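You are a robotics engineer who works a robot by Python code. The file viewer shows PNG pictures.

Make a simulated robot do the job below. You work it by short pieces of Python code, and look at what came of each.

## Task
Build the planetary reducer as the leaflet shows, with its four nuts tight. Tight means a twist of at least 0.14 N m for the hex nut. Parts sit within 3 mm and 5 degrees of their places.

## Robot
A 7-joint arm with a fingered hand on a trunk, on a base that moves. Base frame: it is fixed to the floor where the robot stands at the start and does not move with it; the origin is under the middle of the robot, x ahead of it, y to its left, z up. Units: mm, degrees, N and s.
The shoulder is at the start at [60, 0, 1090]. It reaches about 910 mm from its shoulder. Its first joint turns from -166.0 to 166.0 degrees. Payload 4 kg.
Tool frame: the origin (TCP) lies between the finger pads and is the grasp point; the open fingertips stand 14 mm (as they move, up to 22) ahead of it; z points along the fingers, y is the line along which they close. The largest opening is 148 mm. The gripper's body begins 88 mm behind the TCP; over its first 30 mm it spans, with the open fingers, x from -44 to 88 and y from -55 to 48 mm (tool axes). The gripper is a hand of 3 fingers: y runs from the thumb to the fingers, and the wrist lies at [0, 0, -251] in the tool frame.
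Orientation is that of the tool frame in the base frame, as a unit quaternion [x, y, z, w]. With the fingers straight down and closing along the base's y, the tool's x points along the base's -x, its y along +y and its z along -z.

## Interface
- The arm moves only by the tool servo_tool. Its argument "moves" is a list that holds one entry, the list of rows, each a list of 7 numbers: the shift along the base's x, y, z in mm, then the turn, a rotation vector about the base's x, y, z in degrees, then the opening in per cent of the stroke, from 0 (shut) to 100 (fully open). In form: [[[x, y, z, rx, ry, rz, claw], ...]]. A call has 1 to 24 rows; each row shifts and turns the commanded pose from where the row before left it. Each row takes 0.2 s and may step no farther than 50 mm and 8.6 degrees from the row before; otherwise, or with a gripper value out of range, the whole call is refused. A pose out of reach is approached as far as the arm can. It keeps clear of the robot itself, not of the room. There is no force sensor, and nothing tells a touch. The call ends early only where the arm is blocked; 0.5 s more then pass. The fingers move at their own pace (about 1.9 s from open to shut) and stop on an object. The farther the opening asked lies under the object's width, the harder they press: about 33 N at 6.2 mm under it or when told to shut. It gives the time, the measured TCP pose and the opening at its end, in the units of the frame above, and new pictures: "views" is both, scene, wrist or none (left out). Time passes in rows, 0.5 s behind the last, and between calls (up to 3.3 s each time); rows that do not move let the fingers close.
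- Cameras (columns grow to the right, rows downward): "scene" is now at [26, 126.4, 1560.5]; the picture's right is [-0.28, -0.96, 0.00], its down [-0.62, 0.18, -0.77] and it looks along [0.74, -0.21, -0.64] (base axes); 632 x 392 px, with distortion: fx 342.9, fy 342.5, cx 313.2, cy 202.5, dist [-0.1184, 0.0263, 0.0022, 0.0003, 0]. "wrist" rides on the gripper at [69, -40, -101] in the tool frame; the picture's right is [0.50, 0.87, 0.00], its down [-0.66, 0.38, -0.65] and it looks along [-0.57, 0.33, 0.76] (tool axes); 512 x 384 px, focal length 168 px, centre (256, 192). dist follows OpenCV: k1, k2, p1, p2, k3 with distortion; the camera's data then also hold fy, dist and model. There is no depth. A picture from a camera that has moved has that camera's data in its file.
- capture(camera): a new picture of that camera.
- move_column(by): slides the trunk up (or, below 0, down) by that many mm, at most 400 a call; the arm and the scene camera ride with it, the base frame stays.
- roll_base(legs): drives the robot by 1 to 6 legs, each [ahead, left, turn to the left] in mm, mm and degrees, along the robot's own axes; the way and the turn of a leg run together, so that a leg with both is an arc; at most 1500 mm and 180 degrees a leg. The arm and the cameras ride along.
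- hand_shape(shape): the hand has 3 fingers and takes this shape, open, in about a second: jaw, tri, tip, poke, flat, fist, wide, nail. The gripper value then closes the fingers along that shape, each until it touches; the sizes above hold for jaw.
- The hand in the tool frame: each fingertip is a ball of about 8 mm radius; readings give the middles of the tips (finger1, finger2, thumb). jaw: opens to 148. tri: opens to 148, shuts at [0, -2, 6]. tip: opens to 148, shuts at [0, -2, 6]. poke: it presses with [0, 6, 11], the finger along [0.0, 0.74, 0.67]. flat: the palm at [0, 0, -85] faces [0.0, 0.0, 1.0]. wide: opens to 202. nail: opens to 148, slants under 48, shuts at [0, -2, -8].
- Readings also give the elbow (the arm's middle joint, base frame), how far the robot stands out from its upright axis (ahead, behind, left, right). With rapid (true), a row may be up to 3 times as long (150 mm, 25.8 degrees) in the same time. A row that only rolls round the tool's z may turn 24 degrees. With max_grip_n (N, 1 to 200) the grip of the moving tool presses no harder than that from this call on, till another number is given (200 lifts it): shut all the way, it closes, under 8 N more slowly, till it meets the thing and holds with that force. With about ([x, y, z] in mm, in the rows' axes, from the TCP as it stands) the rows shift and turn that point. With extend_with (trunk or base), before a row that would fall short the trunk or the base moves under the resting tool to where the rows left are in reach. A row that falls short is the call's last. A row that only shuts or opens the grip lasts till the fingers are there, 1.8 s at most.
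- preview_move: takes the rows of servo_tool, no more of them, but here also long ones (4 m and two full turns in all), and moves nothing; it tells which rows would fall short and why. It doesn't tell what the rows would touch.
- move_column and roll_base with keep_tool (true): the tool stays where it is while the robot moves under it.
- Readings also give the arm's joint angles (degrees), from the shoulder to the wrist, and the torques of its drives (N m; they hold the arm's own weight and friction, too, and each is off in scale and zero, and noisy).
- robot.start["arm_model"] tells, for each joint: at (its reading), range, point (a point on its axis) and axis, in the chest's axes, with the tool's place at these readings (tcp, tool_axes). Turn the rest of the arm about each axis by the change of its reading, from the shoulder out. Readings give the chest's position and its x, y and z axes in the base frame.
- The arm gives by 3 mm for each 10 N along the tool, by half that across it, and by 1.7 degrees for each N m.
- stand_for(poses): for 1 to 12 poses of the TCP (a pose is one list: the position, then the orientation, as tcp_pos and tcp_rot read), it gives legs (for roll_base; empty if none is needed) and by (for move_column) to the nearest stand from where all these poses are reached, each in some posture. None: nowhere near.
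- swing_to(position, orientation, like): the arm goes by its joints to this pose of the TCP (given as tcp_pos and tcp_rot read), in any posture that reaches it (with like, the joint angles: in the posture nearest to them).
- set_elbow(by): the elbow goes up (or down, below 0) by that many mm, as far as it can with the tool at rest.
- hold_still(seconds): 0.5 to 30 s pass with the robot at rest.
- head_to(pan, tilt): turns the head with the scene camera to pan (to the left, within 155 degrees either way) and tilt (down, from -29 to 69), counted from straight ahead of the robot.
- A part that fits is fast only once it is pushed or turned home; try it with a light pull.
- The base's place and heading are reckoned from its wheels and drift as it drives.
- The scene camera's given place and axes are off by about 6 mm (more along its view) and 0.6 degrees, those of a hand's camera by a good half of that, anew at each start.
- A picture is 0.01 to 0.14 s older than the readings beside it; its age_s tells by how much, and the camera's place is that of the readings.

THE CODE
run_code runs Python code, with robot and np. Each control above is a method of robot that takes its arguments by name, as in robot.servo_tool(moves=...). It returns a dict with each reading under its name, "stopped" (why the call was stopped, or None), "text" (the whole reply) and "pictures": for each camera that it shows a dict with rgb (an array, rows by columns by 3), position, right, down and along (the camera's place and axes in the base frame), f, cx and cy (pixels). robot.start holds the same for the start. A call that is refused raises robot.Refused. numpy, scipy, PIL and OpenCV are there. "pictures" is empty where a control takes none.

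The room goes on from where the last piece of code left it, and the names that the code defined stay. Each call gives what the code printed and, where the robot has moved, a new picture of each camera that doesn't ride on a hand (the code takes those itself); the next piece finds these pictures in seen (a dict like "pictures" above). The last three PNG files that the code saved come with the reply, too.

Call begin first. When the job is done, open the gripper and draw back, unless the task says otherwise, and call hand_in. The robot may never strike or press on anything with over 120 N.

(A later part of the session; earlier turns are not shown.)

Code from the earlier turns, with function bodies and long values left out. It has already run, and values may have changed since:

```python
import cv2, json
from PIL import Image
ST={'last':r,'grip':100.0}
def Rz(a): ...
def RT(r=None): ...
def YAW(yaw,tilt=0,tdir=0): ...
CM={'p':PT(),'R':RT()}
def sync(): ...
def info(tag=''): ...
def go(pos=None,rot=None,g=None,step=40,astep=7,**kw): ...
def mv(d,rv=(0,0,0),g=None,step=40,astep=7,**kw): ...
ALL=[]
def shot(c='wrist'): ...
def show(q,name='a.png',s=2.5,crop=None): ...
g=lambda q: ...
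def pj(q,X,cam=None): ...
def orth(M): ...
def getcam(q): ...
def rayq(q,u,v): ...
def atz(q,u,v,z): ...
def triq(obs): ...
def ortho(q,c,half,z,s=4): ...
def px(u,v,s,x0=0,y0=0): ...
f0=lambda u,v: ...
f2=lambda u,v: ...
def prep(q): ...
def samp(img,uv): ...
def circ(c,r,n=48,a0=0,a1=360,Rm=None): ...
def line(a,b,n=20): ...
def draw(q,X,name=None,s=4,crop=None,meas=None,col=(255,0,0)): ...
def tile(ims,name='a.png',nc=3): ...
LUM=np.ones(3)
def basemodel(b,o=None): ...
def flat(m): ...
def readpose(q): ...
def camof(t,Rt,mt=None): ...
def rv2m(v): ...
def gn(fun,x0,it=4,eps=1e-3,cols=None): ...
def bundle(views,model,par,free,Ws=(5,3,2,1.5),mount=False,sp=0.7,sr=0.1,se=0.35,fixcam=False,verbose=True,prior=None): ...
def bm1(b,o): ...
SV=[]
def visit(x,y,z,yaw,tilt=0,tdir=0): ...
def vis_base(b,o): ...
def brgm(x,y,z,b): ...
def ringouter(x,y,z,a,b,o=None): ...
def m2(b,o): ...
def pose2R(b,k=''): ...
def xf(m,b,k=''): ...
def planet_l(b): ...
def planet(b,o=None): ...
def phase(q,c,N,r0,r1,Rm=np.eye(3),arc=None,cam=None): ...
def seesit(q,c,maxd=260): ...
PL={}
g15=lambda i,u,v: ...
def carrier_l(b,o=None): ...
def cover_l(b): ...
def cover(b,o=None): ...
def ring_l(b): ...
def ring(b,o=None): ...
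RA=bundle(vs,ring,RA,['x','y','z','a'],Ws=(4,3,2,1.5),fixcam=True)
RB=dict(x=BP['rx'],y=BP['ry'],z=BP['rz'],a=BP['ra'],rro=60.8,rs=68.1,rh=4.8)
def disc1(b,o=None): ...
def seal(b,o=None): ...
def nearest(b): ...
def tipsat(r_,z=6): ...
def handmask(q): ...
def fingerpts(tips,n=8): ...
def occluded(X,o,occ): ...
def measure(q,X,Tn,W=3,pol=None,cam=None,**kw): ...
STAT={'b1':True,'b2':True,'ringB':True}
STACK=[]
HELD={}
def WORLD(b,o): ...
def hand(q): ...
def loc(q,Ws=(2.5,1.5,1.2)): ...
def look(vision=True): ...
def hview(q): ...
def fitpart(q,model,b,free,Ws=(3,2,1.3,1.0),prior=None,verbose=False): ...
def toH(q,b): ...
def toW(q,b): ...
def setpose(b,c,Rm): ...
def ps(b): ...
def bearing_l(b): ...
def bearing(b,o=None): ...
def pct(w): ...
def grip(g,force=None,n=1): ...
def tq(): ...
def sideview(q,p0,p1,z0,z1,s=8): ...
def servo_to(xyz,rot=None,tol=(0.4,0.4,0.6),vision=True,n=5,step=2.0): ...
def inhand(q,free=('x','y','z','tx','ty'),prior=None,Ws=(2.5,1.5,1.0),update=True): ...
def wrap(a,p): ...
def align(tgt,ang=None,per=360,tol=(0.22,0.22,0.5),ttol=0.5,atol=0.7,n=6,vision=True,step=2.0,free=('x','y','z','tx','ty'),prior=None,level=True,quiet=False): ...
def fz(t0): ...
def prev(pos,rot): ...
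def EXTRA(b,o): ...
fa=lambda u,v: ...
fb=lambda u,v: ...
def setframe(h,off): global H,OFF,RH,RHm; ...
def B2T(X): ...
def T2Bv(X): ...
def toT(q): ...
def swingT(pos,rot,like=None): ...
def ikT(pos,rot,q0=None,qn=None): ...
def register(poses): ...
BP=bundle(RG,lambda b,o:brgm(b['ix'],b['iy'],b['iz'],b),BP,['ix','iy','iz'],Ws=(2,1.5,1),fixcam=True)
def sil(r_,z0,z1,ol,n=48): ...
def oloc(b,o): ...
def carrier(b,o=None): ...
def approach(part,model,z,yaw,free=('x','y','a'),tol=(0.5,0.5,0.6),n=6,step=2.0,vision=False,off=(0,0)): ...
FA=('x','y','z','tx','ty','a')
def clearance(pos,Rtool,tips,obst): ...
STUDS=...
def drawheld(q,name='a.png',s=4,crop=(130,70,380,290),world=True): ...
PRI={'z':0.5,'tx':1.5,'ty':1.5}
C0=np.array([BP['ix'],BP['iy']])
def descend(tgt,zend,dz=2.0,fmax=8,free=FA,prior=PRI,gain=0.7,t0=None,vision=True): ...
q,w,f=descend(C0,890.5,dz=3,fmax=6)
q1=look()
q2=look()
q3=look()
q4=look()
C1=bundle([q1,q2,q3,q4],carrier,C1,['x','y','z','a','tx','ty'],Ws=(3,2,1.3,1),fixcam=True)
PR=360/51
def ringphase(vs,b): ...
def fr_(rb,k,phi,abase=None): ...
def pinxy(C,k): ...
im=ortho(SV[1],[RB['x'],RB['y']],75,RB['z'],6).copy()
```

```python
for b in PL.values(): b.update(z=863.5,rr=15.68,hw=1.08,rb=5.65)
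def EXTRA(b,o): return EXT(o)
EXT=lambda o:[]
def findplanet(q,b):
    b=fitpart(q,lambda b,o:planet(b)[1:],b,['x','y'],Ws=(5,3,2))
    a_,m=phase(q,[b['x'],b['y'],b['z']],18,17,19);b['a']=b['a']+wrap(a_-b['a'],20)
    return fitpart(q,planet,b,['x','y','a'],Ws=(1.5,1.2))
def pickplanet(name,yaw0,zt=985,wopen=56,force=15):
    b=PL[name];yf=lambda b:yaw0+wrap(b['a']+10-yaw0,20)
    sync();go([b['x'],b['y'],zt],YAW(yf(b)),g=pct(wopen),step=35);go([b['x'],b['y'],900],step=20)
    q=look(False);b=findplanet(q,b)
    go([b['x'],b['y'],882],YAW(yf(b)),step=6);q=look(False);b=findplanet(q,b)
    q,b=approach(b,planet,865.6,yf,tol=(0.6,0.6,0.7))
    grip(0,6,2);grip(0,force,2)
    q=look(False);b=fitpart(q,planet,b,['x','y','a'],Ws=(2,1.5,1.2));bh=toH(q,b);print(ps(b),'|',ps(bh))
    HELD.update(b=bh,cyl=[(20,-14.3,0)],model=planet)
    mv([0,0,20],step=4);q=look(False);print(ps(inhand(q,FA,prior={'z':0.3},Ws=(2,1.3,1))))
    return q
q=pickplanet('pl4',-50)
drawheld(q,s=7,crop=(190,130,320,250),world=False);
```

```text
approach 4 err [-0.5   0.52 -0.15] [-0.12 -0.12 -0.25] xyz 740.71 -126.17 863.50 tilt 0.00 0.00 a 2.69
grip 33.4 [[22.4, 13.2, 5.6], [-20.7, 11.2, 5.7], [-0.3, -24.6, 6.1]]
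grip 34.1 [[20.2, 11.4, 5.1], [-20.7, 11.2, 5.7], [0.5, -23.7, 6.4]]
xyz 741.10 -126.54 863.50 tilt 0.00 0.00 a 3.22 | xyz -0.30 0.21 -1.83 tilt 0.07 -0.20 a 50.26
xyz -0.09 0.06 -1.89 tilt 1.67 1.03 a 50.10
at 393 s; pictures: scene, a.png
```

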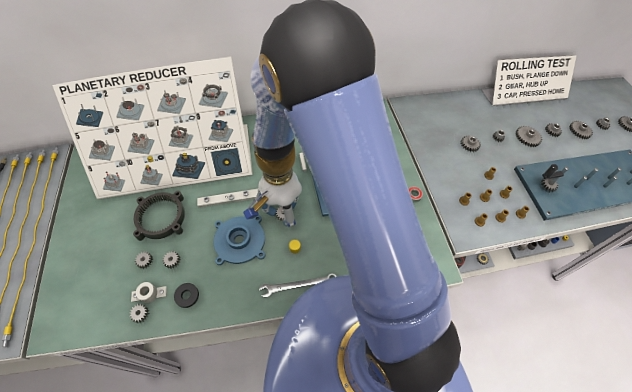

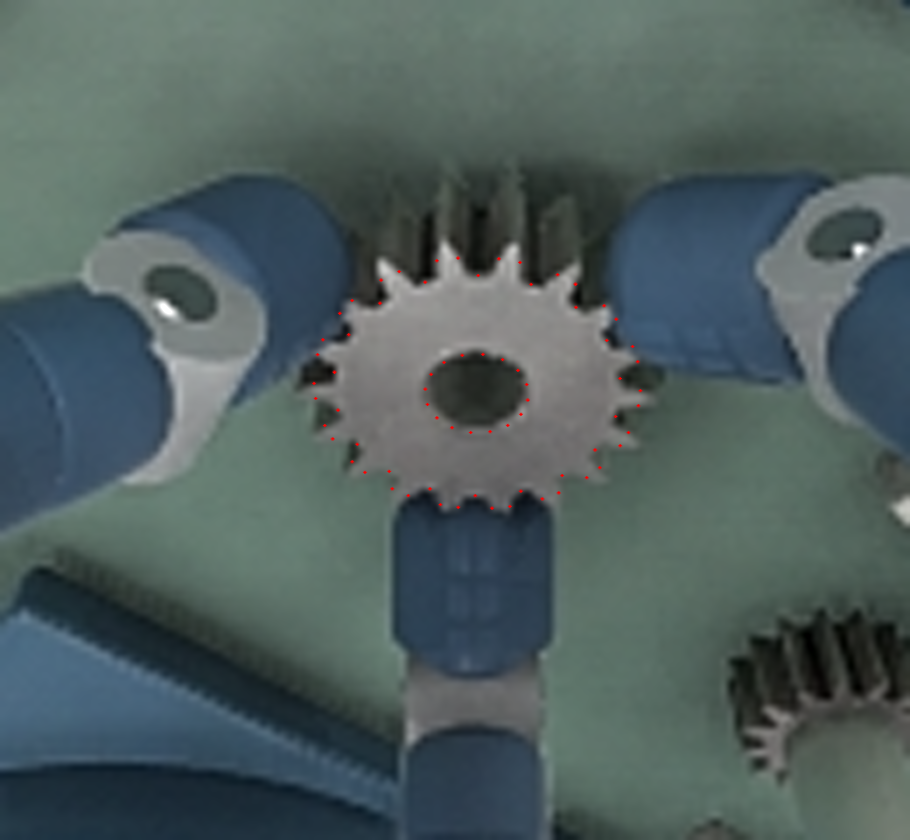

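```python
print(ps(inhand(ALL[-2],FA,prior={'z':0.3},Ws=(2,1.3,1),update=False)))
def carrier_vis(C,skip=()):
    def f(o):
        m=carrier(C,o);return [e for i,e in enumerate(m) if i-1 not in skip]
    return f
pin=pinxy(C1,0)
sync();go([CM['p'][0],CM['p'][1],990],step=25);go([*pin,990],YAW(-58.3),step=25);q=look();print(ps(inhand(q,FA,prior={'z':0.3},Ws=(2,1.3,1))))
go([*pin,950],step=10);q=look();print(ps(inhand(q,FA,prior={'z':0.3},Ws=(2,1.3,1))))
def occheld(q):
    t,Rh=hand(q);b=HELD['b'];c=t+Rh@[b['x'],b['y'],b['z']]
    return [(c[0],c[1],r_+1.5,c[2]+z0,c[2]+z1) for r_,z0,z1 in HELD['cyl']]
q['occ']=occheld(q);print(ps(fitpart(q,carrier,C1,['x','y','a'],verbose=True)))
drawheld(q,s=5,crop=(140,60,370,260));
```

```text
xyz -0.24 0.24 -1.93 tilt 0.95 0.34 a 50.56
xyz -0.09 0.12 -1.95 tilt 0.91 2.29 a 49.33
xyz 0.13 0.12 -2.00 tilt 0.88 1.26 a 49.26
x=816.00(0.15) y=-301.88(0.13) a=61.89(0.42) | n,med [49.    0.18]
xyz 816.00 -301.88 886.44 tilt -0.45 0.33 a 61.89
at 398 s; pictures: scene, a.png
```

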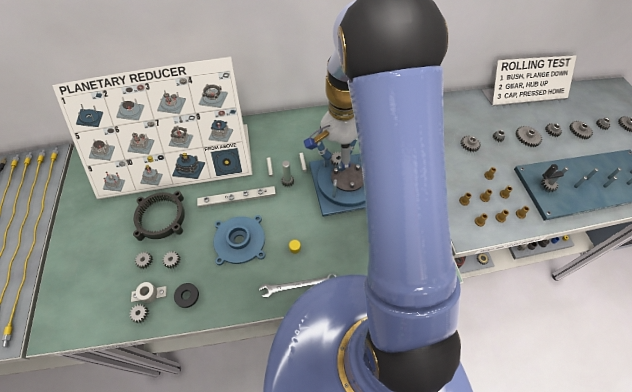

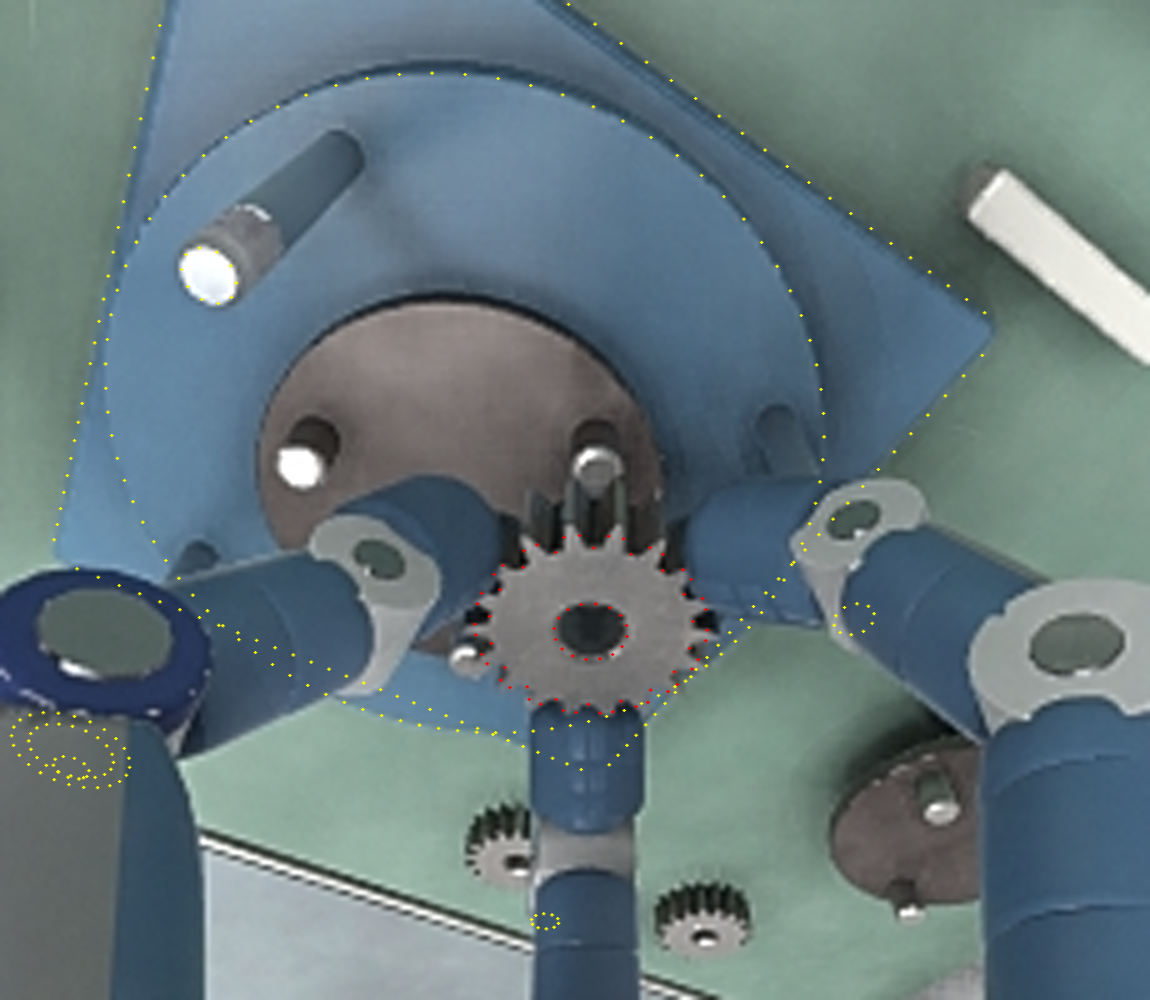

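```python
FP=('x','y','z','a');PRP={'z':0.15}
def inhand(q,free=('x','y','z','tx','ty'),prior=None,Ws=(2.0,1.3,1.0),update=True):
    b0=dict(HELD['b'])
    if 'z0' in HELD and abs(b0['z']-HELD['z0'])<1.0: b0['z']=HELD['z0']
    b=fitpart(hview(q),HELD['model'],b0,list(free),Ws=Ws,prior=prior if prior is not None else {'z':0.3,'tx':1.5,'ty':1.5})
    if update: HELD['b']=b
    return b
_clear=HELD.clear
HELD['b'].update(tx=0,ty=0);HELD['z0']=-1.9
def placeplanet(pin,ztop,ang):
    "ztop: height of the planet's top when seated"
    q,w=align([*pin,ztop+28],ang,20,tol=(0.8,0.8,2),free=FP,prior=PRP,quiet=True)
    q,w=align([*pin,ztop+15.5],ang,20,tol=(0.35,0.35,0.7),atol=0.8,free=FP,prior=PRP,n=7,quiet=True)
    q,w,f=descend(pin,ztop+0.8,dz=3,fmax=4.5,free=FP,prior=PRP)
    return q,w,f
fp=lambda rb,k,phi:(fr_(rb,k,phi)+0.5)%1
ang=C1['a']+20*fp(RB,2,C1['a']);print(ang)
q,w,f=placeplanet(pin,900.7,ang)
drawheld(q,s=5,crop=(140,60,370,260));
```

```text
71.15233925903084
 al 2 err [ 0.1  -0.15  0.17] rot [ 0.03 -0.11  0.06] | hand xyz 0.03 0.13 -1.92 tilt 0.00 0.00 a 49.35
 al 2 err [-0.12  0.09 -0.25] rot [ 0.03 -0.09  0.07] | hand xyz 0.07 0.14 -1.92 tilt 0.00 0.00 a 49.36
   xyz 833.18 -272.40 913.11 tilt 0.03 0.13 a -7.93 | hand z -1.92 F [ 0.2 -0.3  1.4]
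   xyz 833.07 -272.07 910.21 tilt -0.01 0.11 a -7.97 | hand z -1.91 F [ 1.1  0.2 -0.3]
   xyz 832.35 -272.76 907.81 tilt -0.05 0.11 a -8.21 | hand z -1.91 F [ 1.1 -0.3 -1. ]
   xyz 831.60 -272.80 905.13 tilt 0.00 0.02 a -8.28 | hand z -1.91 F [ 2.2  0.8 -0.5]
   xyz 832.45 -273.31 901.80 tilt -0.02 0.07 a -8.21 | hand z -1.92 F [ 1.8 -0.6 -1.2]
at 410 s; pictures: scene, a.png
```

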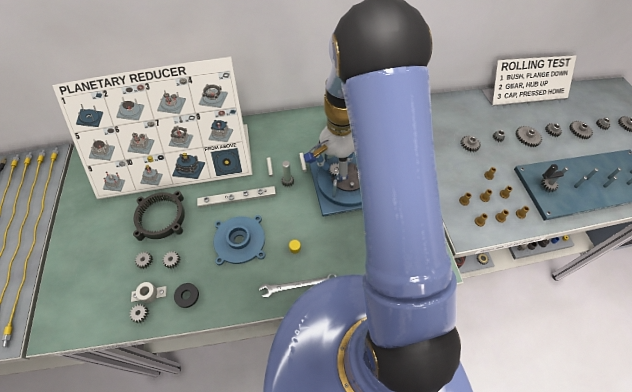

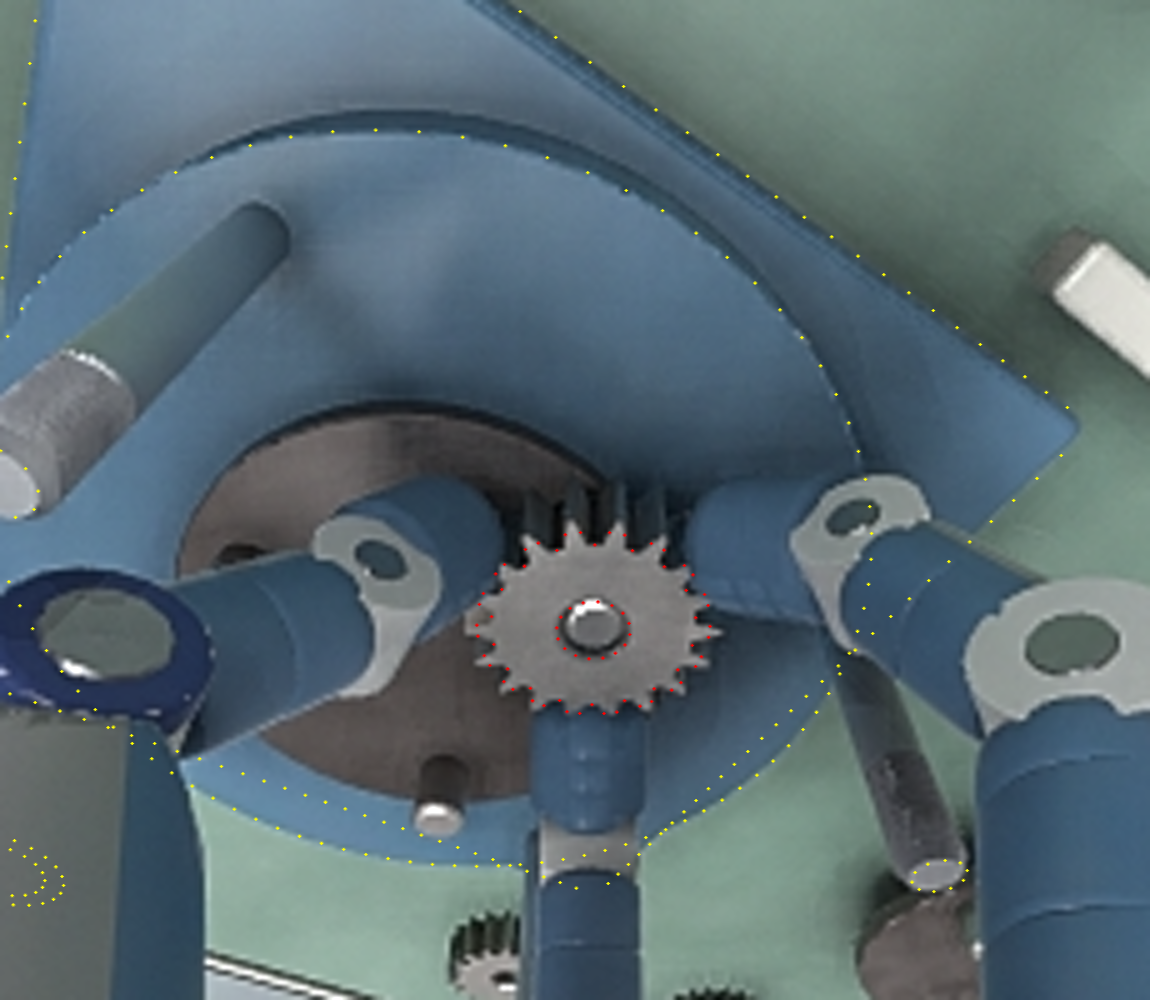

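```python
def release(w_,up=(25,60)):
    grip(pct(w_),200,2);HELD.clear()
    mv([0,0,up[0]],step=4);q1=look();mv([0,0,up[1]],step=12);return q1
def survey(C,pls,yaws=(-60,0,60),z=975,open_=100):
    vs=[]
    for y_ in yaws:
        go([BP['x'],BP['y'],z],YAW(y_),g=open_);vs.append(look())
    have=[k for k in range(3) if pls[k] is not None]
    for q in vs: q['occ']=[(pls[k]['x'],pls[k]['y'],20.5,pls[k]['z']-14,pls[k]['z']) for k in have]
    out=[]
    def cm(b,o):
        m=carrier(b,o);return m
    def pins_only(b,o): return [e for e in carrier(b,o)]
    for q in vs:
        q['occ']=[(pls[k]['x']+12*np.cos(t_),pls[k]['y']+12*np.sin(t_),8.5,pls[k]['z']-14,pls[k]['z']-0.5) for k in have for t_ in np.arange(0,6.28,0.5)]
    C.update(bundle(vs,carrier,C,['x','y','a'],Ws=(2.5,1.5,1),fixcam=True))
    for q in vs: q['occ']=None
    for k in have:
        b=dict(pls[k]);b['x'],b['y']=pinxy(C,k)
        ph=[phase(q,[b['x'],b['y'],b['z']],18,17,19) for q in vs];b['a']=np.degrees(np.angle(sum(m*np.exp(1j*18*np.radians(a_)) for a_,m in ph)))/18
        pls[k]=bundle(vs,planet,b,['x','y','z','a'],Ws=(1.5,1.2,1),fixcam=True,verbose=False)
        print(' planet',k,ps(pls[k]),'off pin',(np.array([pls[k]['x'],pls[k]['y']])-pinxy(C,k)).round(2),'f_p %.2f'%((pls[k]['a']-C['a'])/20%1))
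    ims=[]
    for q in vs:
        X=np.vstack([flat(carrier(C,getcam(q)[0]))[0]]+[flat(planet(pls[k]))[0] for k in have]);ims.append(draw(q,X,s=4))
    tile(ims,'a.png',3);return vs
P1=[dict(w,z=900.7,tx=0,ty=0),None,None];C1.update(tx=0,ty=0)
release(46)
vs=survey(C1,P1);print('want f_p',fp(RB,2,C1['a']))
```

```text
grip 45.7 [[26.9, 15.1, 5.9], [-27.1, 14.9, 5.7], [-0.5, -31.1, 6.1]]
x=816.72(0.08) y=-301.73(0.08) a=60.59(0.21) | n,med [81.    0.29]
 planet 0 xyz 832.51 -272.90 901.41 tilt 0.00 0.00 a -8.47 off pin [-0.42  0.09] f_p 0.55
want f_p 0.627135739789594
at 420 s; pictures: scene, a.png
```

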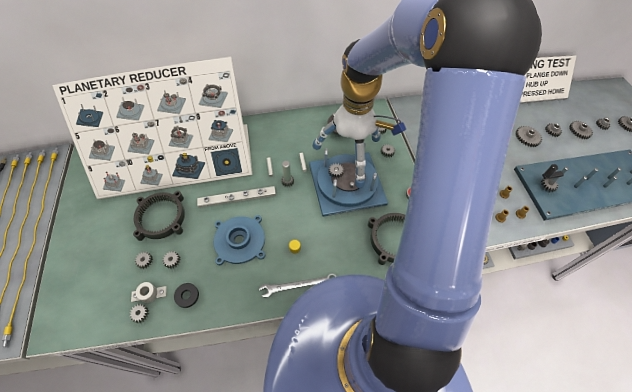

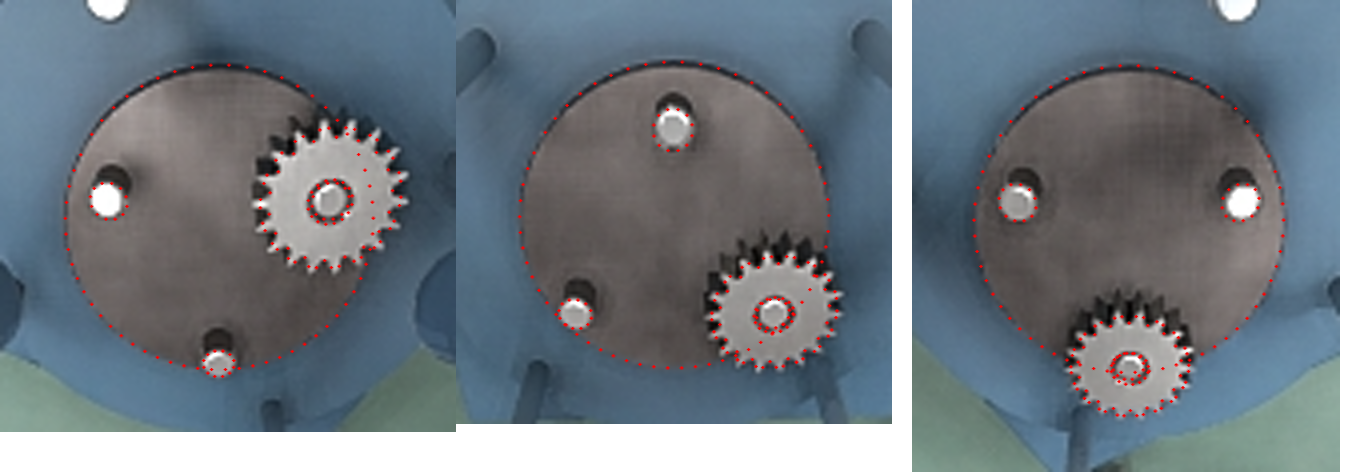

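```python
def doplanet(name,yaw0,C,pls,k,ztop,f_p,yawp=None,pick=True):
    if pick:
        q=pickplanet(name,yaw0);b0=ALL[-2]
        bpre=inhand(b0,FP,prior={'z':0.05},update=False);HELD['z0']=toH(b0,dict(PL[name]))['z']
        print(' tilt seen',round(HELD['b']['tx'],1),round(HELD['b']['ty'],1),'z0',round(HELD['z0'],2));HELD['b'].update(tx=0,ty=0)
    pin=pinxy(C,k);yawp=C['a']-120 if yawp is None else yawp
    sync();go([CM['p'][0],CM['p'][1],995],step=25);go([*pin,995],YAW(yawp),step=25);q=look()
    go([*pin,ztop+52],step=10)
    def fit_entry():
        q,w=align([*pin,ztop+28],C['a']+20*f_p,20,tol=(0.8,0.8,2),free=FP,prior=PRP,quiet=True)
        q,w=align([*pin,ztop+15.5],C['a']+20*f_p,20,tol=(0.35,0.35,0.7),atol=0.8,free=FP,prior=PRP,n=7,quiet=True)
    look();fit_entry();t0=tq()
    q,w,f=descend(pin,ztop+11,dz=5,fmax=4.5,free=FP,prior=PRP,t0=t0,gain=0)
    if f[2]<4.5 and w['z']<ztop+12.5:
        e=(pin-[w['x'],w['y']])*0.7;mv([*e,ztop+1.2-w['z']],step=0.8);q=look();w=toW(q,inhand(q,FP,PRP));f=fz(t0);print('  ',ps(w),f[:3].round(1))
    drawheld(q,'b.png',s=5,crop=(160,100,350,260))
    return q,w,f
STACK[:]=[(BP['x'],BP['y'],45,879,887),(*pinxy(C1,0),21,886,902)]
q,w,f=doplanet('pl6',0,C1,P1,2,901,0.58)
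```

```text
approach 3 err [ 0.44  0.42 -0.44] [-0.25  0.06 -0.05] xyz 905.66 -439.06 863.50 tilt 0.00 0.00 a -0.47
grip 34.5 [[21.2, 13.4, 6.5], [-22.3, 13.1, 4.4], [0.4, -25.5, 6.0]]
grip 34.8 [[20.9, 11.7, 4.6], [-21.8, 12.1, 5.1], [0.1, -24.5, 5.0]]
xyz 905.97 -438.95 863.50 tilt 0.00 0.00 a -0.47 | xyz 0.66 0.21 -2.24 tilt -0.26 0.09 a -10.05
xyz 0.69 0.27 -2.24 tilt 0.14 -0.08 a -9.83
 tilt seen 0.1 -0.1 z0 -2.24
 al 1 err [ 0.29  0.77 -0.46] rot [-0.01 -0.19  0.3 ] | hand xyz 0.46 -0.18 -2.23 tilt 0.00 0.00 a -10.23
 al 7 err [-0.51 -0.01  0.15] rot [-0.09 -0.21  0.36] | hand xyz 0.43 -0.17 -2.23 tilt 0.00 0.00 a -10.30
   xyz 833.74 -329.87 912.54 tilt 0.00 0.22 a -68.24 | hand z -2.23 F [ 0.6 -0.  -0.5]
   xyz 833.60 -330.91 911.99 tilt 0.01 0.22 a -68.40 | hand z -2.24 F [-0.4  0.1 -0.2]
   xyz 833.63 -330.20 901.67 tilt -0.01 0.21 a -68.58 [ 1.8  0.1 -0.5]
at 449 s; pictures: scene, b.png
```

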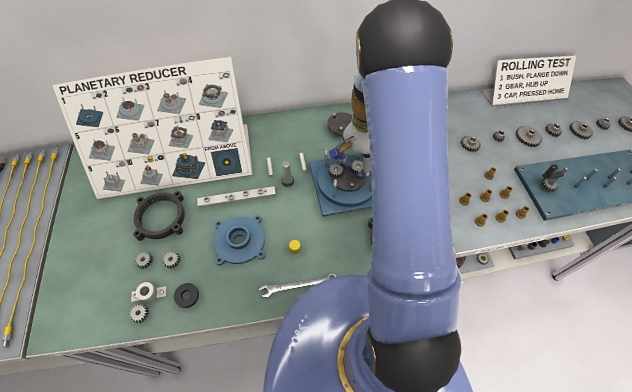

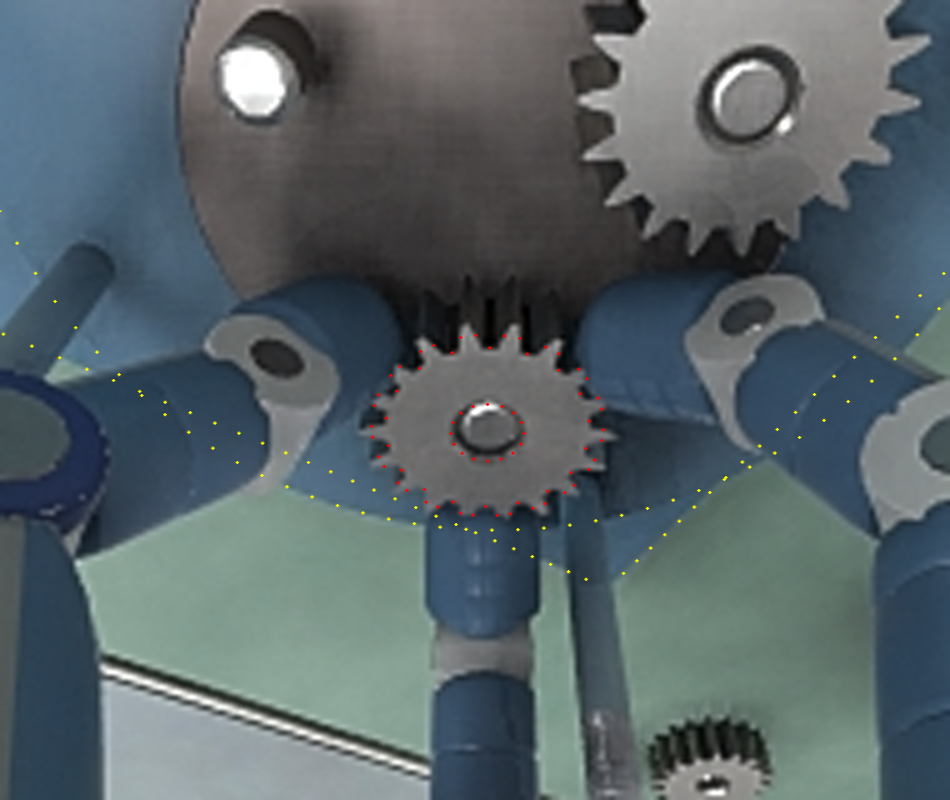

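```python
P1[2]=dict(w,z=901,tx=0,ty=0)
release(46);STACK.append((*pinxy(C1,2),21,886,902))
vs=survey(C1,P1);print('want f_p',fp(RB,2,C1['a']))
```

```text
grip 46.1 [[27.1, 14.9, 6.7], [-25.9, 14.8, 5.6], [0.1, -29.9, 5.2]]
x=816.85(0.09) y=-301.81(0.10) a=60.20(0.28) | n,med [58.67  0.36]
 planet 0 xyz 832.41 -272.45 901.33 tilt 0.00 0.00 a -8.17 off pin [-0.84  0.72] f_p 0.58
 planet 2 xyz 833.28 -329.66 901.33 tilt 0.00 0.00 a -8.32 off pin [-0.17  0.67] f_p 0.57
want f_p 0.6827051752194677
at 459 s; pictures: scene, a.png
```

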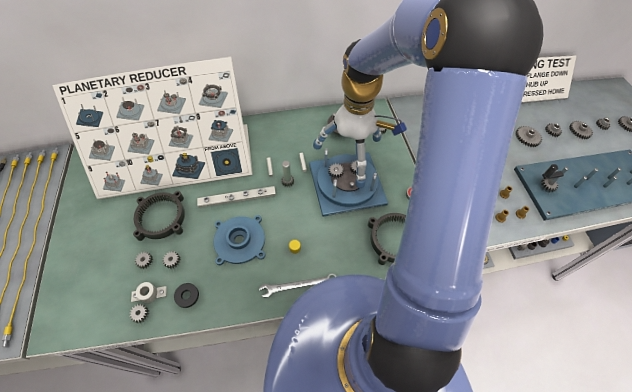

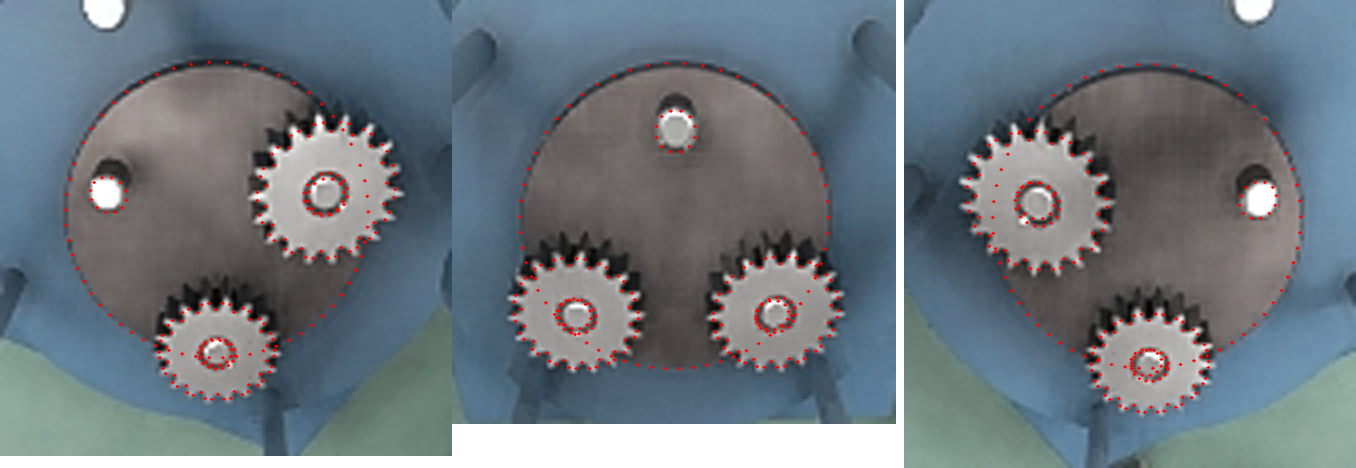

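```python
def findpin(vs,xy,z):
    b=bundle(vs,disc1,dict(x=xy[0],y=xy[1],z=z,r=4.75,pol=-LUM),['x','y','z','r'],Ws=(2,1.5,1),fixcam=True);return np.array([b['x'],b['y']])
def mesherr(p_,rc,th_r):
    phi=np.degrees(np.arctan2(p_['y']-rc[1],p_['x']-rc[0]));return wrap((p_['a']-phi)/20-(th_r-phi)/PR-0.5,1)
def meshang(xy,rc,th_r):
    phi=np.degrees(np.arctan2(xy[1]-rc[1],xy[0]-rc[0]));return phi+20*((th_r-phi)/PR+0.5)
pin=findpin(vs,pinxy(C1,1),899.8);print(pin,pinxy(C1,1))
RC=np.array([816.8,-301.4]);thr=BP['a']+180
print([mesherr(P1[k],RC,thr) for k in (0,2)],wrap(meshang(pin,RC,thr),20))
def doplanet(name,yaw0,pin,ang,ztop,yawp,pick=True):
    if pick:
        q=pickplanet(name,yaw0);b0=ALL[-2]
        HELD['z0']=toH(b0,dict(PL[name]))['z']
        print(' tilt seen',round(HELD['b']['tx'],1),round(HELD['b']['ty'],1),'z0',round(HELD['z0'],2));HELD['b'].update(tx=0,ty=0)
    sync();go([CM['p'][0],CM['p'][1],995],step=25);go([*pin,995],YAW(yawp),step=25);q=look()
    go([*pin,ztop+52],step=10)
    q,w=align([*pin,ztop+28],ang,20,tol=(0.8,0.8,2),free=FP,prior=PRP,quiet=True)
    q,w=align([*pin,ztop+15.5],ang,20,tol=(0.35,0.35,0.7),atol=0.8,free=FP,prior=PRP,n=7,quiet=True)
    t0=tq();mv([0,0,-4.5],step=0.6);q=look();w=toW(q,inhand(q,FP,PRP));f=fz(t0);print('  ',ps(w),f[:3].round(1))
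    if f[2]<4 and w['z']<ztop+13:
        e=(pin-[w['x'],w['y']])*0.7;mv([*e,ztop+1.0-w['z']],step=0.8);q=look();w=toW(q,inhand(q,FP,PRP));f=fz(t0);print('  ',ps(w),f[:3].round(1))
    drawheld(q,'b.png',s=5,crop=(160,100,350,260))
    return q,w,f
q,w,f=doplanet('pl5',0,pin,meshang(pin,RC,thr),901,-59)
```

```text
x=782.99(0.10) y=-301.78(0.10) z=899.72(0.27) r=4.09(0.07) | n,med [30.    0.16]
[ 782.99 -301.78] [ 783.85 -301.92]
[np.float64(0.03150657109008037), np.float64(-0.10779535016788344)] -6.913026497487749
 approach 2 err [0.51 0.57 0.23] [ 0.38 -0.08 -0.37] xyz 993.69 -441.57 863.50 tilt 0.00 0.00 a 8.47
grip 36.5 [[21.4, 11.5, 5.4], [-22.0, 12.1, 5.3], [-0.1, -24.7, 4.9]]
grip 35.9 [[20.5, 11.6, 4.7], [-21.2, 12.2, 5.0], [-0.5, -23.8, 5.7]]
xyz 993.34 -442.26 863.50 tilt 0.00 0.00 a 8.93 | xyz 0.19 -0.21 -1.68 tilt 0.38 -0.06 a 10.11
xyz 0.26 -0.15 -1.71 tilt 0.55 0.26 a 10.12
 tilt seen 0.6 0.3 z0 -1.68
 al 3 err [ 0.39 -0.37  0.64] rot [-0.21  0.   -0.23] | hand xyz 0.54 0.30 -1.70 tilt 0.00 0.00 a 9.96
 al 2 err [ 0.01  0.11 -0.23] rot [-0.27  0.02 -0.24] | hand xyz 0.52 0.30 -1.69 tilt 0.00 0.00 a 9.94
   xyz 783.23 -301.76 912.77 tilt 0.23 -0.08 a -46.69 [ 0.2 -0.4 -0.4]
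   xyz 783.80 -300.86 900.93 tilt 0.25 -0.01 a -46.64 [-1.2 -0.2  0.1]
at 487 s; pictures: scene, b.png
```

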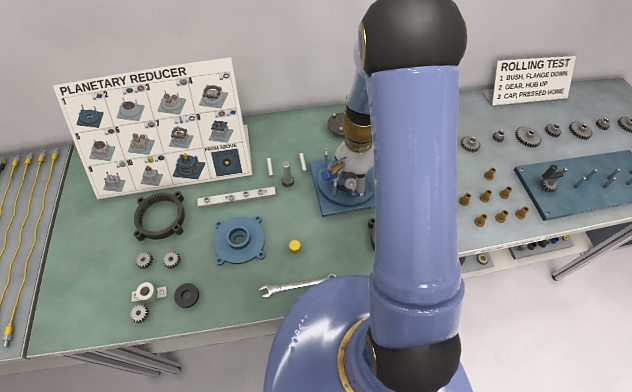

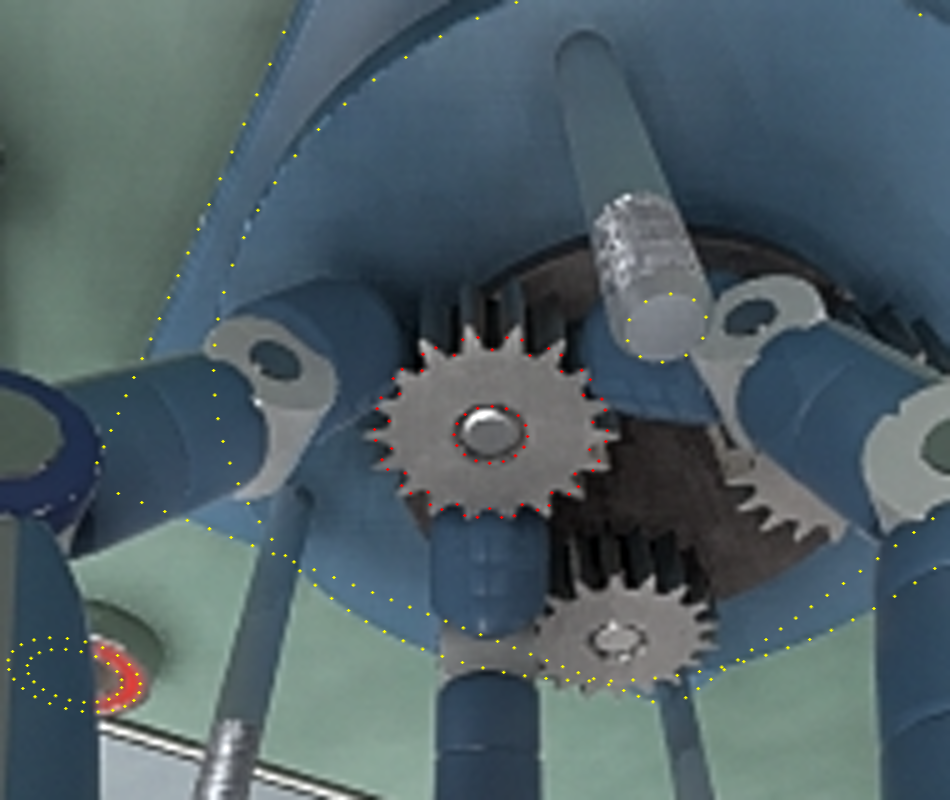

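```python
P1[1]=dict(w,z=901,tx=0,ty=0)
release(45);STACK.append((*pinxy(C1,1),21,886,902))
def survey3(pls,yaws=(-60,0,60),z=975,rc=None,th=None):
    vs=[]
    for y_ in yaws:
        go([BP['x'],BP['y'],z],YAW(y_),g=100);vs.append(look())
    for k in range(3):
        if pls[k] is None: continue
        b=bundle(vs,lambda b,o:planet(b)[1:],pls[k],['x','y'],Ws=(2,1.5),fixcam=True,verbose=False)
        ph=[phase(q,[b['x'],b['y'],b['z']],18,17,19) for q in vs];b['a']=np.degrees(np.angle(sum(m*np.exp(1j*18*np.radians(a_)) for a_,m in ph)))/18
        pls[k]=bundle(vs,planet,b,['x','y','z','a'],Ws=(1.5,1.2,1),fixcam=True,verbose=False)
        print(' planet',k,ps(pls[k]),'mesh err %.2f'%mesherr(pls[k],rc,th))
    tile([draw(q,np.vstack([flat(planet(p_))[0] for p_ in pls if p_ is not None]),s=4.5) for q in vs],'a.png',3);return vs
vs=survey3(P1,rc=RC,th=thr);print(np.mean([[p_['x'],p_['y']] for p_ in P1],0))
```

```text
grip 42.8 [[24.2, 14.7, 6.4], [-23.9, 14.1, 4.9], [0.0, -26.6, 5.1]]
 planet 0 xyz 833.12 -272.53 901.30 tilt 0.00 0.00 a -9.44 mesh err -0.14
 planet 1 xyz 783.59 -300.62 901.30 tilt 0.00 0.00 a -6.86 mesh err -0.18
 planet 2 xyz 832.68 -329.76 901.37 tilt 0.00 0.00 a -9.60 mesh err -0.26
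[ 816.46 -300.97]
at 496 s; pictures: scene, a.png
```

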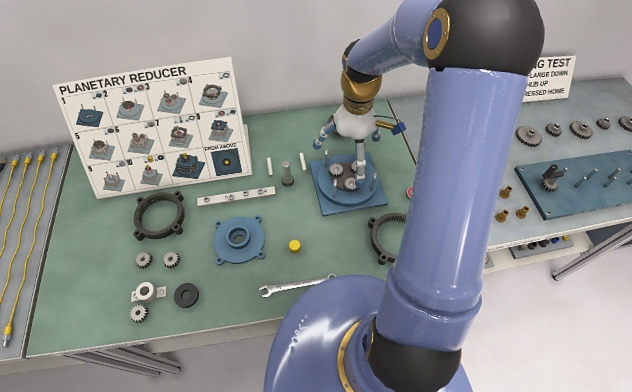

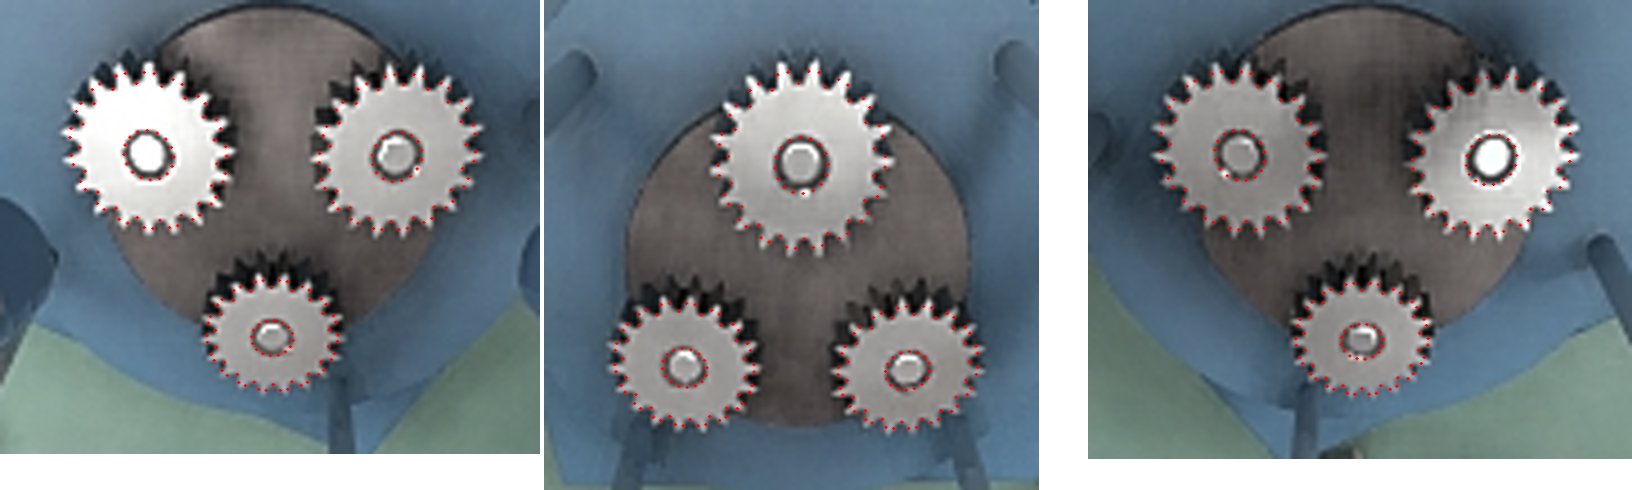

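```python
def ring(b,o=None):
    out=[]
    for k in range(4):
        out.append(circ([0,0,0],b['rro'],16,45+90*k+12,45+90*k+78)+(0*LUM,'ro'))
        c=Rz(45+90*k).apply([b['rs'],0,0])
        out.append(circ(c,b['rh'],12)+(LUM,'hole'))
        out.append(circ(c,b['re'],8,45+90*k-100,45+90*k+100)+(0*LUM,'ear'))
    return xf(out,b)
RB.update(re=9.,rs=68.1,rro=60.8,rh=4.76)
print([[round(mesherr(p_,RC,BP['a']+90*k),2) for p_ in P1] for k in range(4)])
STAT['ringB']=False
sync();go([720,-350,1000],YAW(0),g=pct(136));go([RB['x'],RB['y'],990],YAW(RB['a']));go([RB['x'],RB['y'],905],step=15);info()
q=look();b=bundle([q]+SV[1:4],ring,RB,['x','y','z','a','re','rro','rh','rs'],Ws=(2,1.5,1),fixcam=True);RB.update(re=b['re'],rro=b['rro'],rh=b['rh'],rs=b['rs'])
q,b=approach(RB,ring,884,lambda b:b['a'],tol=(0.7,0.7,1.5))
draw(q,flat(ring(b))[0],'a.png',4,crop=(90,60,420,300));
```

```text
[[np.float64(0.36), np.float64(0.32), np.float64(0.24)], [np.float64(-0.39), np.float64(-0.43), np.float64(0.49)], [np.float64(-0.14), np.float64(-0.18), np.float64(-0.26)], [np.float64(0.11), np.float64(0.07), np.float64(-0.01)]]
 t 501.1 cmd [ 639.5 -381.3  905. ] err [-0.3  0.4  1. ] rot err [ 0.11 -0.04 -0.05] w 134.9 J [27.0, 22.5, 2.0, 139.0, -2.1, 18.5, -82.9] cz 1154.4
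x=639.59(0.05) y=-381.14(0.04) z=873.45(0.10) a=-0.46(0.05) re=9.20(0.07) rro=60.73(0.05) rh=4.90(0.05) rs=68.03(0.08) | n,med [143.     0.18]
 approach 3 err [0.35 0.5  0.1 ] [-0.05 -0.03  0.1 ] xyz 640.06 -380.71 873.05 tilt 0.00 0.00 a -0.38
at 505 s; pictures: scene, a.png
```

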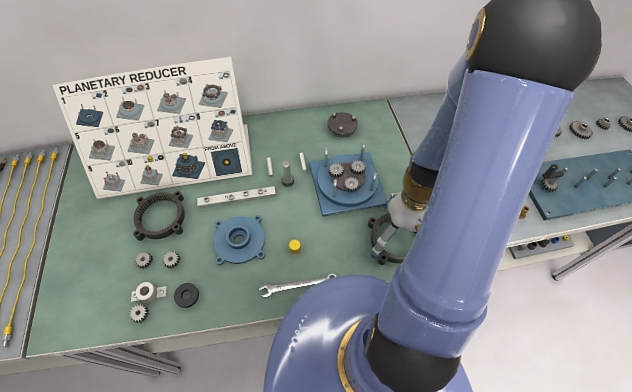

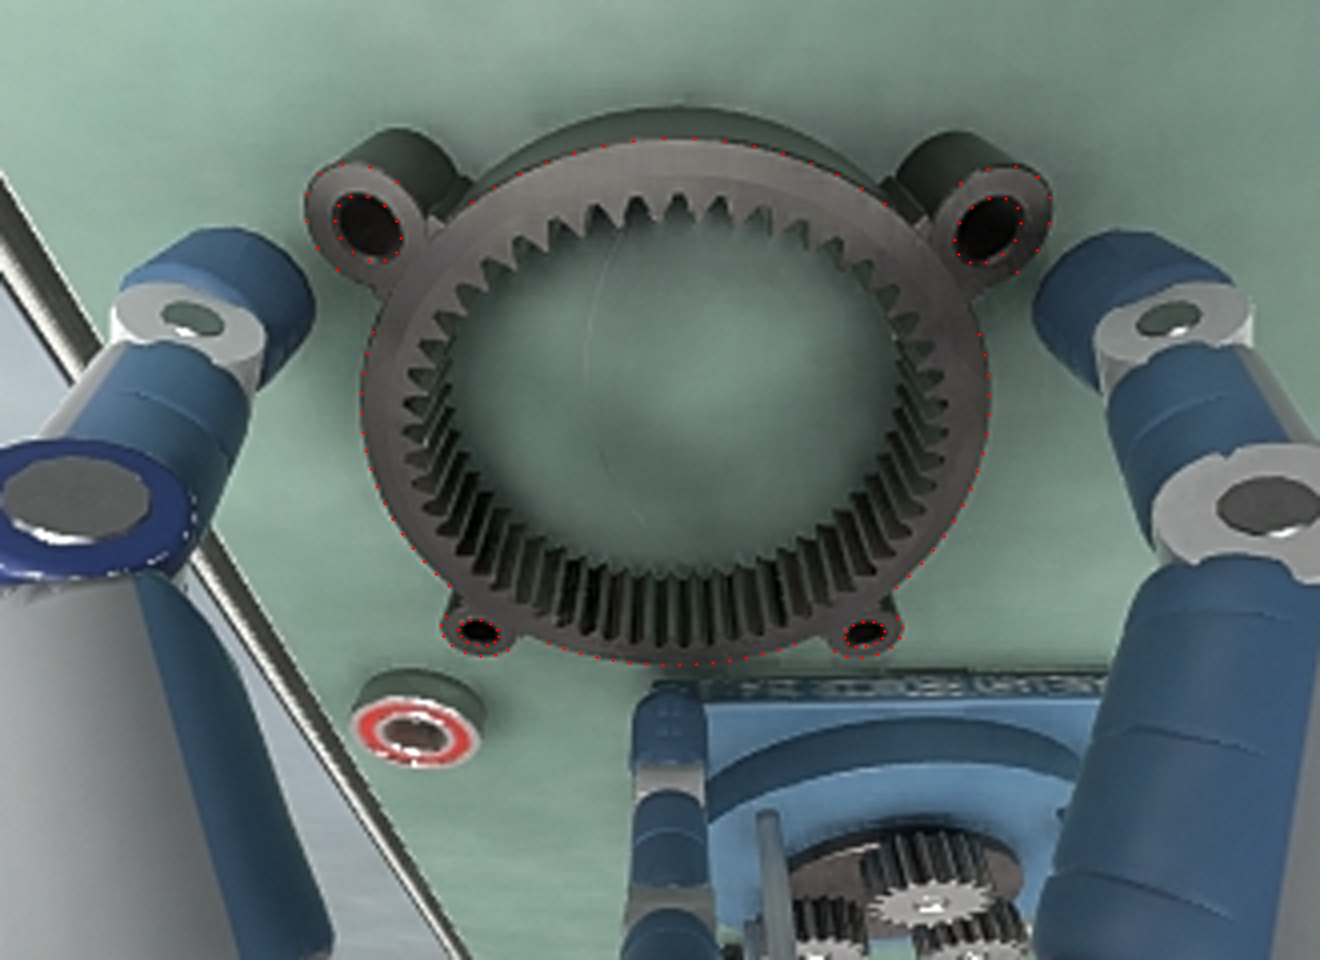

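```python
q,b=approach(RB,ring,871,lambda b:b['a'],tol=(0.7,0.7,0.8));t0_=tq()
grip(0,7,3);grip(0,30,3)
q=look(False);b=fitpart(q,ring,b,['x','y','a'],Ws=(3,2,1.3));bh=toH(q,b);print(ps(b),'|',ps(bh))
print(ps(fitpart(hview(q),ring,bh,list(FA),Ws=(2,1.3,1))))
HELD.update(b=bh,cyl=[(61,-24,0)],model=ring)
mv([0,0,15],step=3);q=look(False);print(ps(inhand(q,FA,prior={})),fz(t0_),ST['last']['fingertips'])
drawheld(q,s=4,crop=(90,60,420,300),world=False);
```

```text
approach 2 err [-0.01 -0.67 -0.21] [ 0.39 -0.17 -0.03] xyz 640.02 -380.79 873.05 tilt 0.00 0.00 a -0.44
grip 118.2 [[57.3, 33.1, 5.8], [-57.9, 34.1, 6.4], [0.1, -67.1, 6.4]]
grip 114.1 [[56.9, 32.9, 6.2], [-55.6, 32.5, 5.5], [0.1, -65.7, 5.9]]
xyz 640.07 -380.93 873.05 tilt 0.00 0.00 a -0.42 | xyz -0.08 -0.37 2.24 tilt 0.43 -0.24 a -0.02
xyz -0.13 -0.41 2.40 tilt 0.45 -0.07 a 0.00
xyz -0.67 -0.95 1.65 tilt 0.38 -0.04 a 0.00 [-2.06  0.27 -6.61 -0.33 -0.5  -0.05] [[55.0, 31.0, 7.1], [-53.7, 31.8, 5.3], [0.0, -65.3, 7.4]]
at 511 s; pictures: scene, a.png
```

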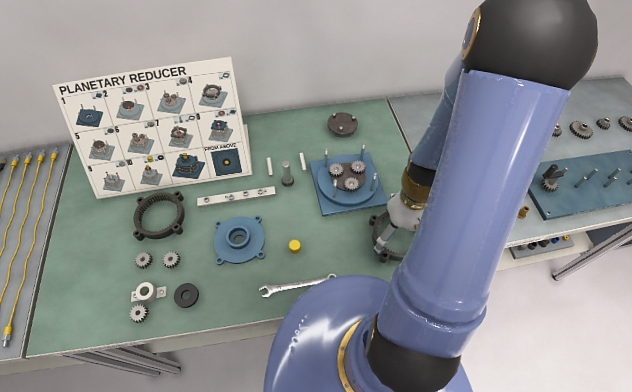

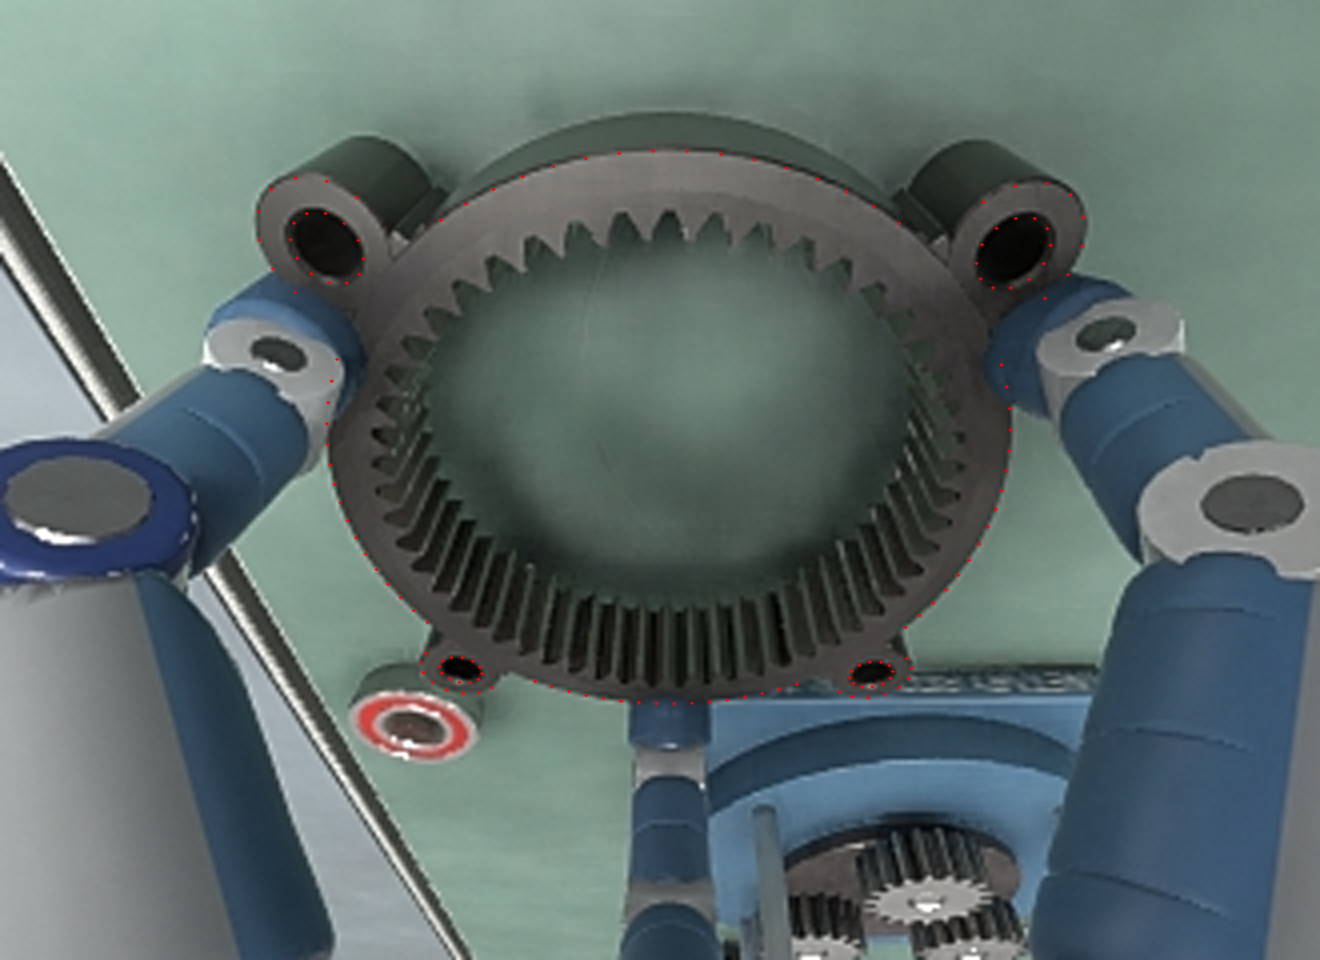

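```python
mv([0,0,115],step=15);q=look(False);print(ps(inhand(q,FA,prior={})))
go([BP['x'],BP['y'],1000],YAW(BP['a']-90),step=15,astep=5);q=look();print(ps(inhand(q,FA,prior={})),q['D'],q['sd'])
BC=np.array([BP['x'],BP['y']]);PRI={'z':1,'tx':2,'ty':2}
q,w=align([*BC,980],BP['a']-90,360,tol=(0.6,0.6,1),ttol=0.3,atol=0.3,free=FA,prior=PRI)
drawheld(q,s=4,crop=(90,20,420,300));
```

```text
xyz -0.62 -1.17 1.49 tilt 0.24 0.05 a -0.17
xyz -0.70 -1.44 1.28 tilt 0.25 0.16 a -0.22 [-0.02 -0.1  -0.22 -0.01 -0.   -0.01] [0.14 0.11 0.28 0.05 0.05 0.04]
 al 0 err [  0.86   1.36 -22.95] rot [-0.3   0.67 -0.06] | hand xyz -0.70 -1.45 1.28 tilt 0.27 0.17 a -0.24
 al 1 err [ 1.39 -0.51 -0.48] rot [ 0.24 -0.14 -0.08] | hand xyz -0.72 -1.78 1.21 tilt 0.17 0.12 a -0.32
 al 2 err [ 0.75 -0.7   0.22] rot [-0.21 -0.04  0.01] | hand xyz -0.71 -1.80 1.23 tilt 0.17 0.13 a -0.30
 al 3 err [-0.82  0.7  -0.86] rot [ 0.25 -0.1  -0.13] | hand xyz -0.73 -1.88 1.25 tilt 0.14 0.15 a -0.28
 al 4 err [ 1.33 -0.13 -0.11] rot [-0.29 -0.14 -0.02] | hand xyz -0.71 -1.93 1.24 tilt 0.17 0.18 a -0.30
 al 5 err [-1.14 -0.07 -0.12] rot [-0.28 -0.11 -0.03] | hand xyz -0.70 -1.94 1.23 tilt 0.17 0.19 a -0.31
 al 6 err [-0.16  1.29 -0.25] rot [ 0.27  0.33 -0.09] | hand xyz -0.67 -1.94 1.20 tilt 0.19 0.19 a -0.25
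at 523 s; pictures: scene, a.png
```

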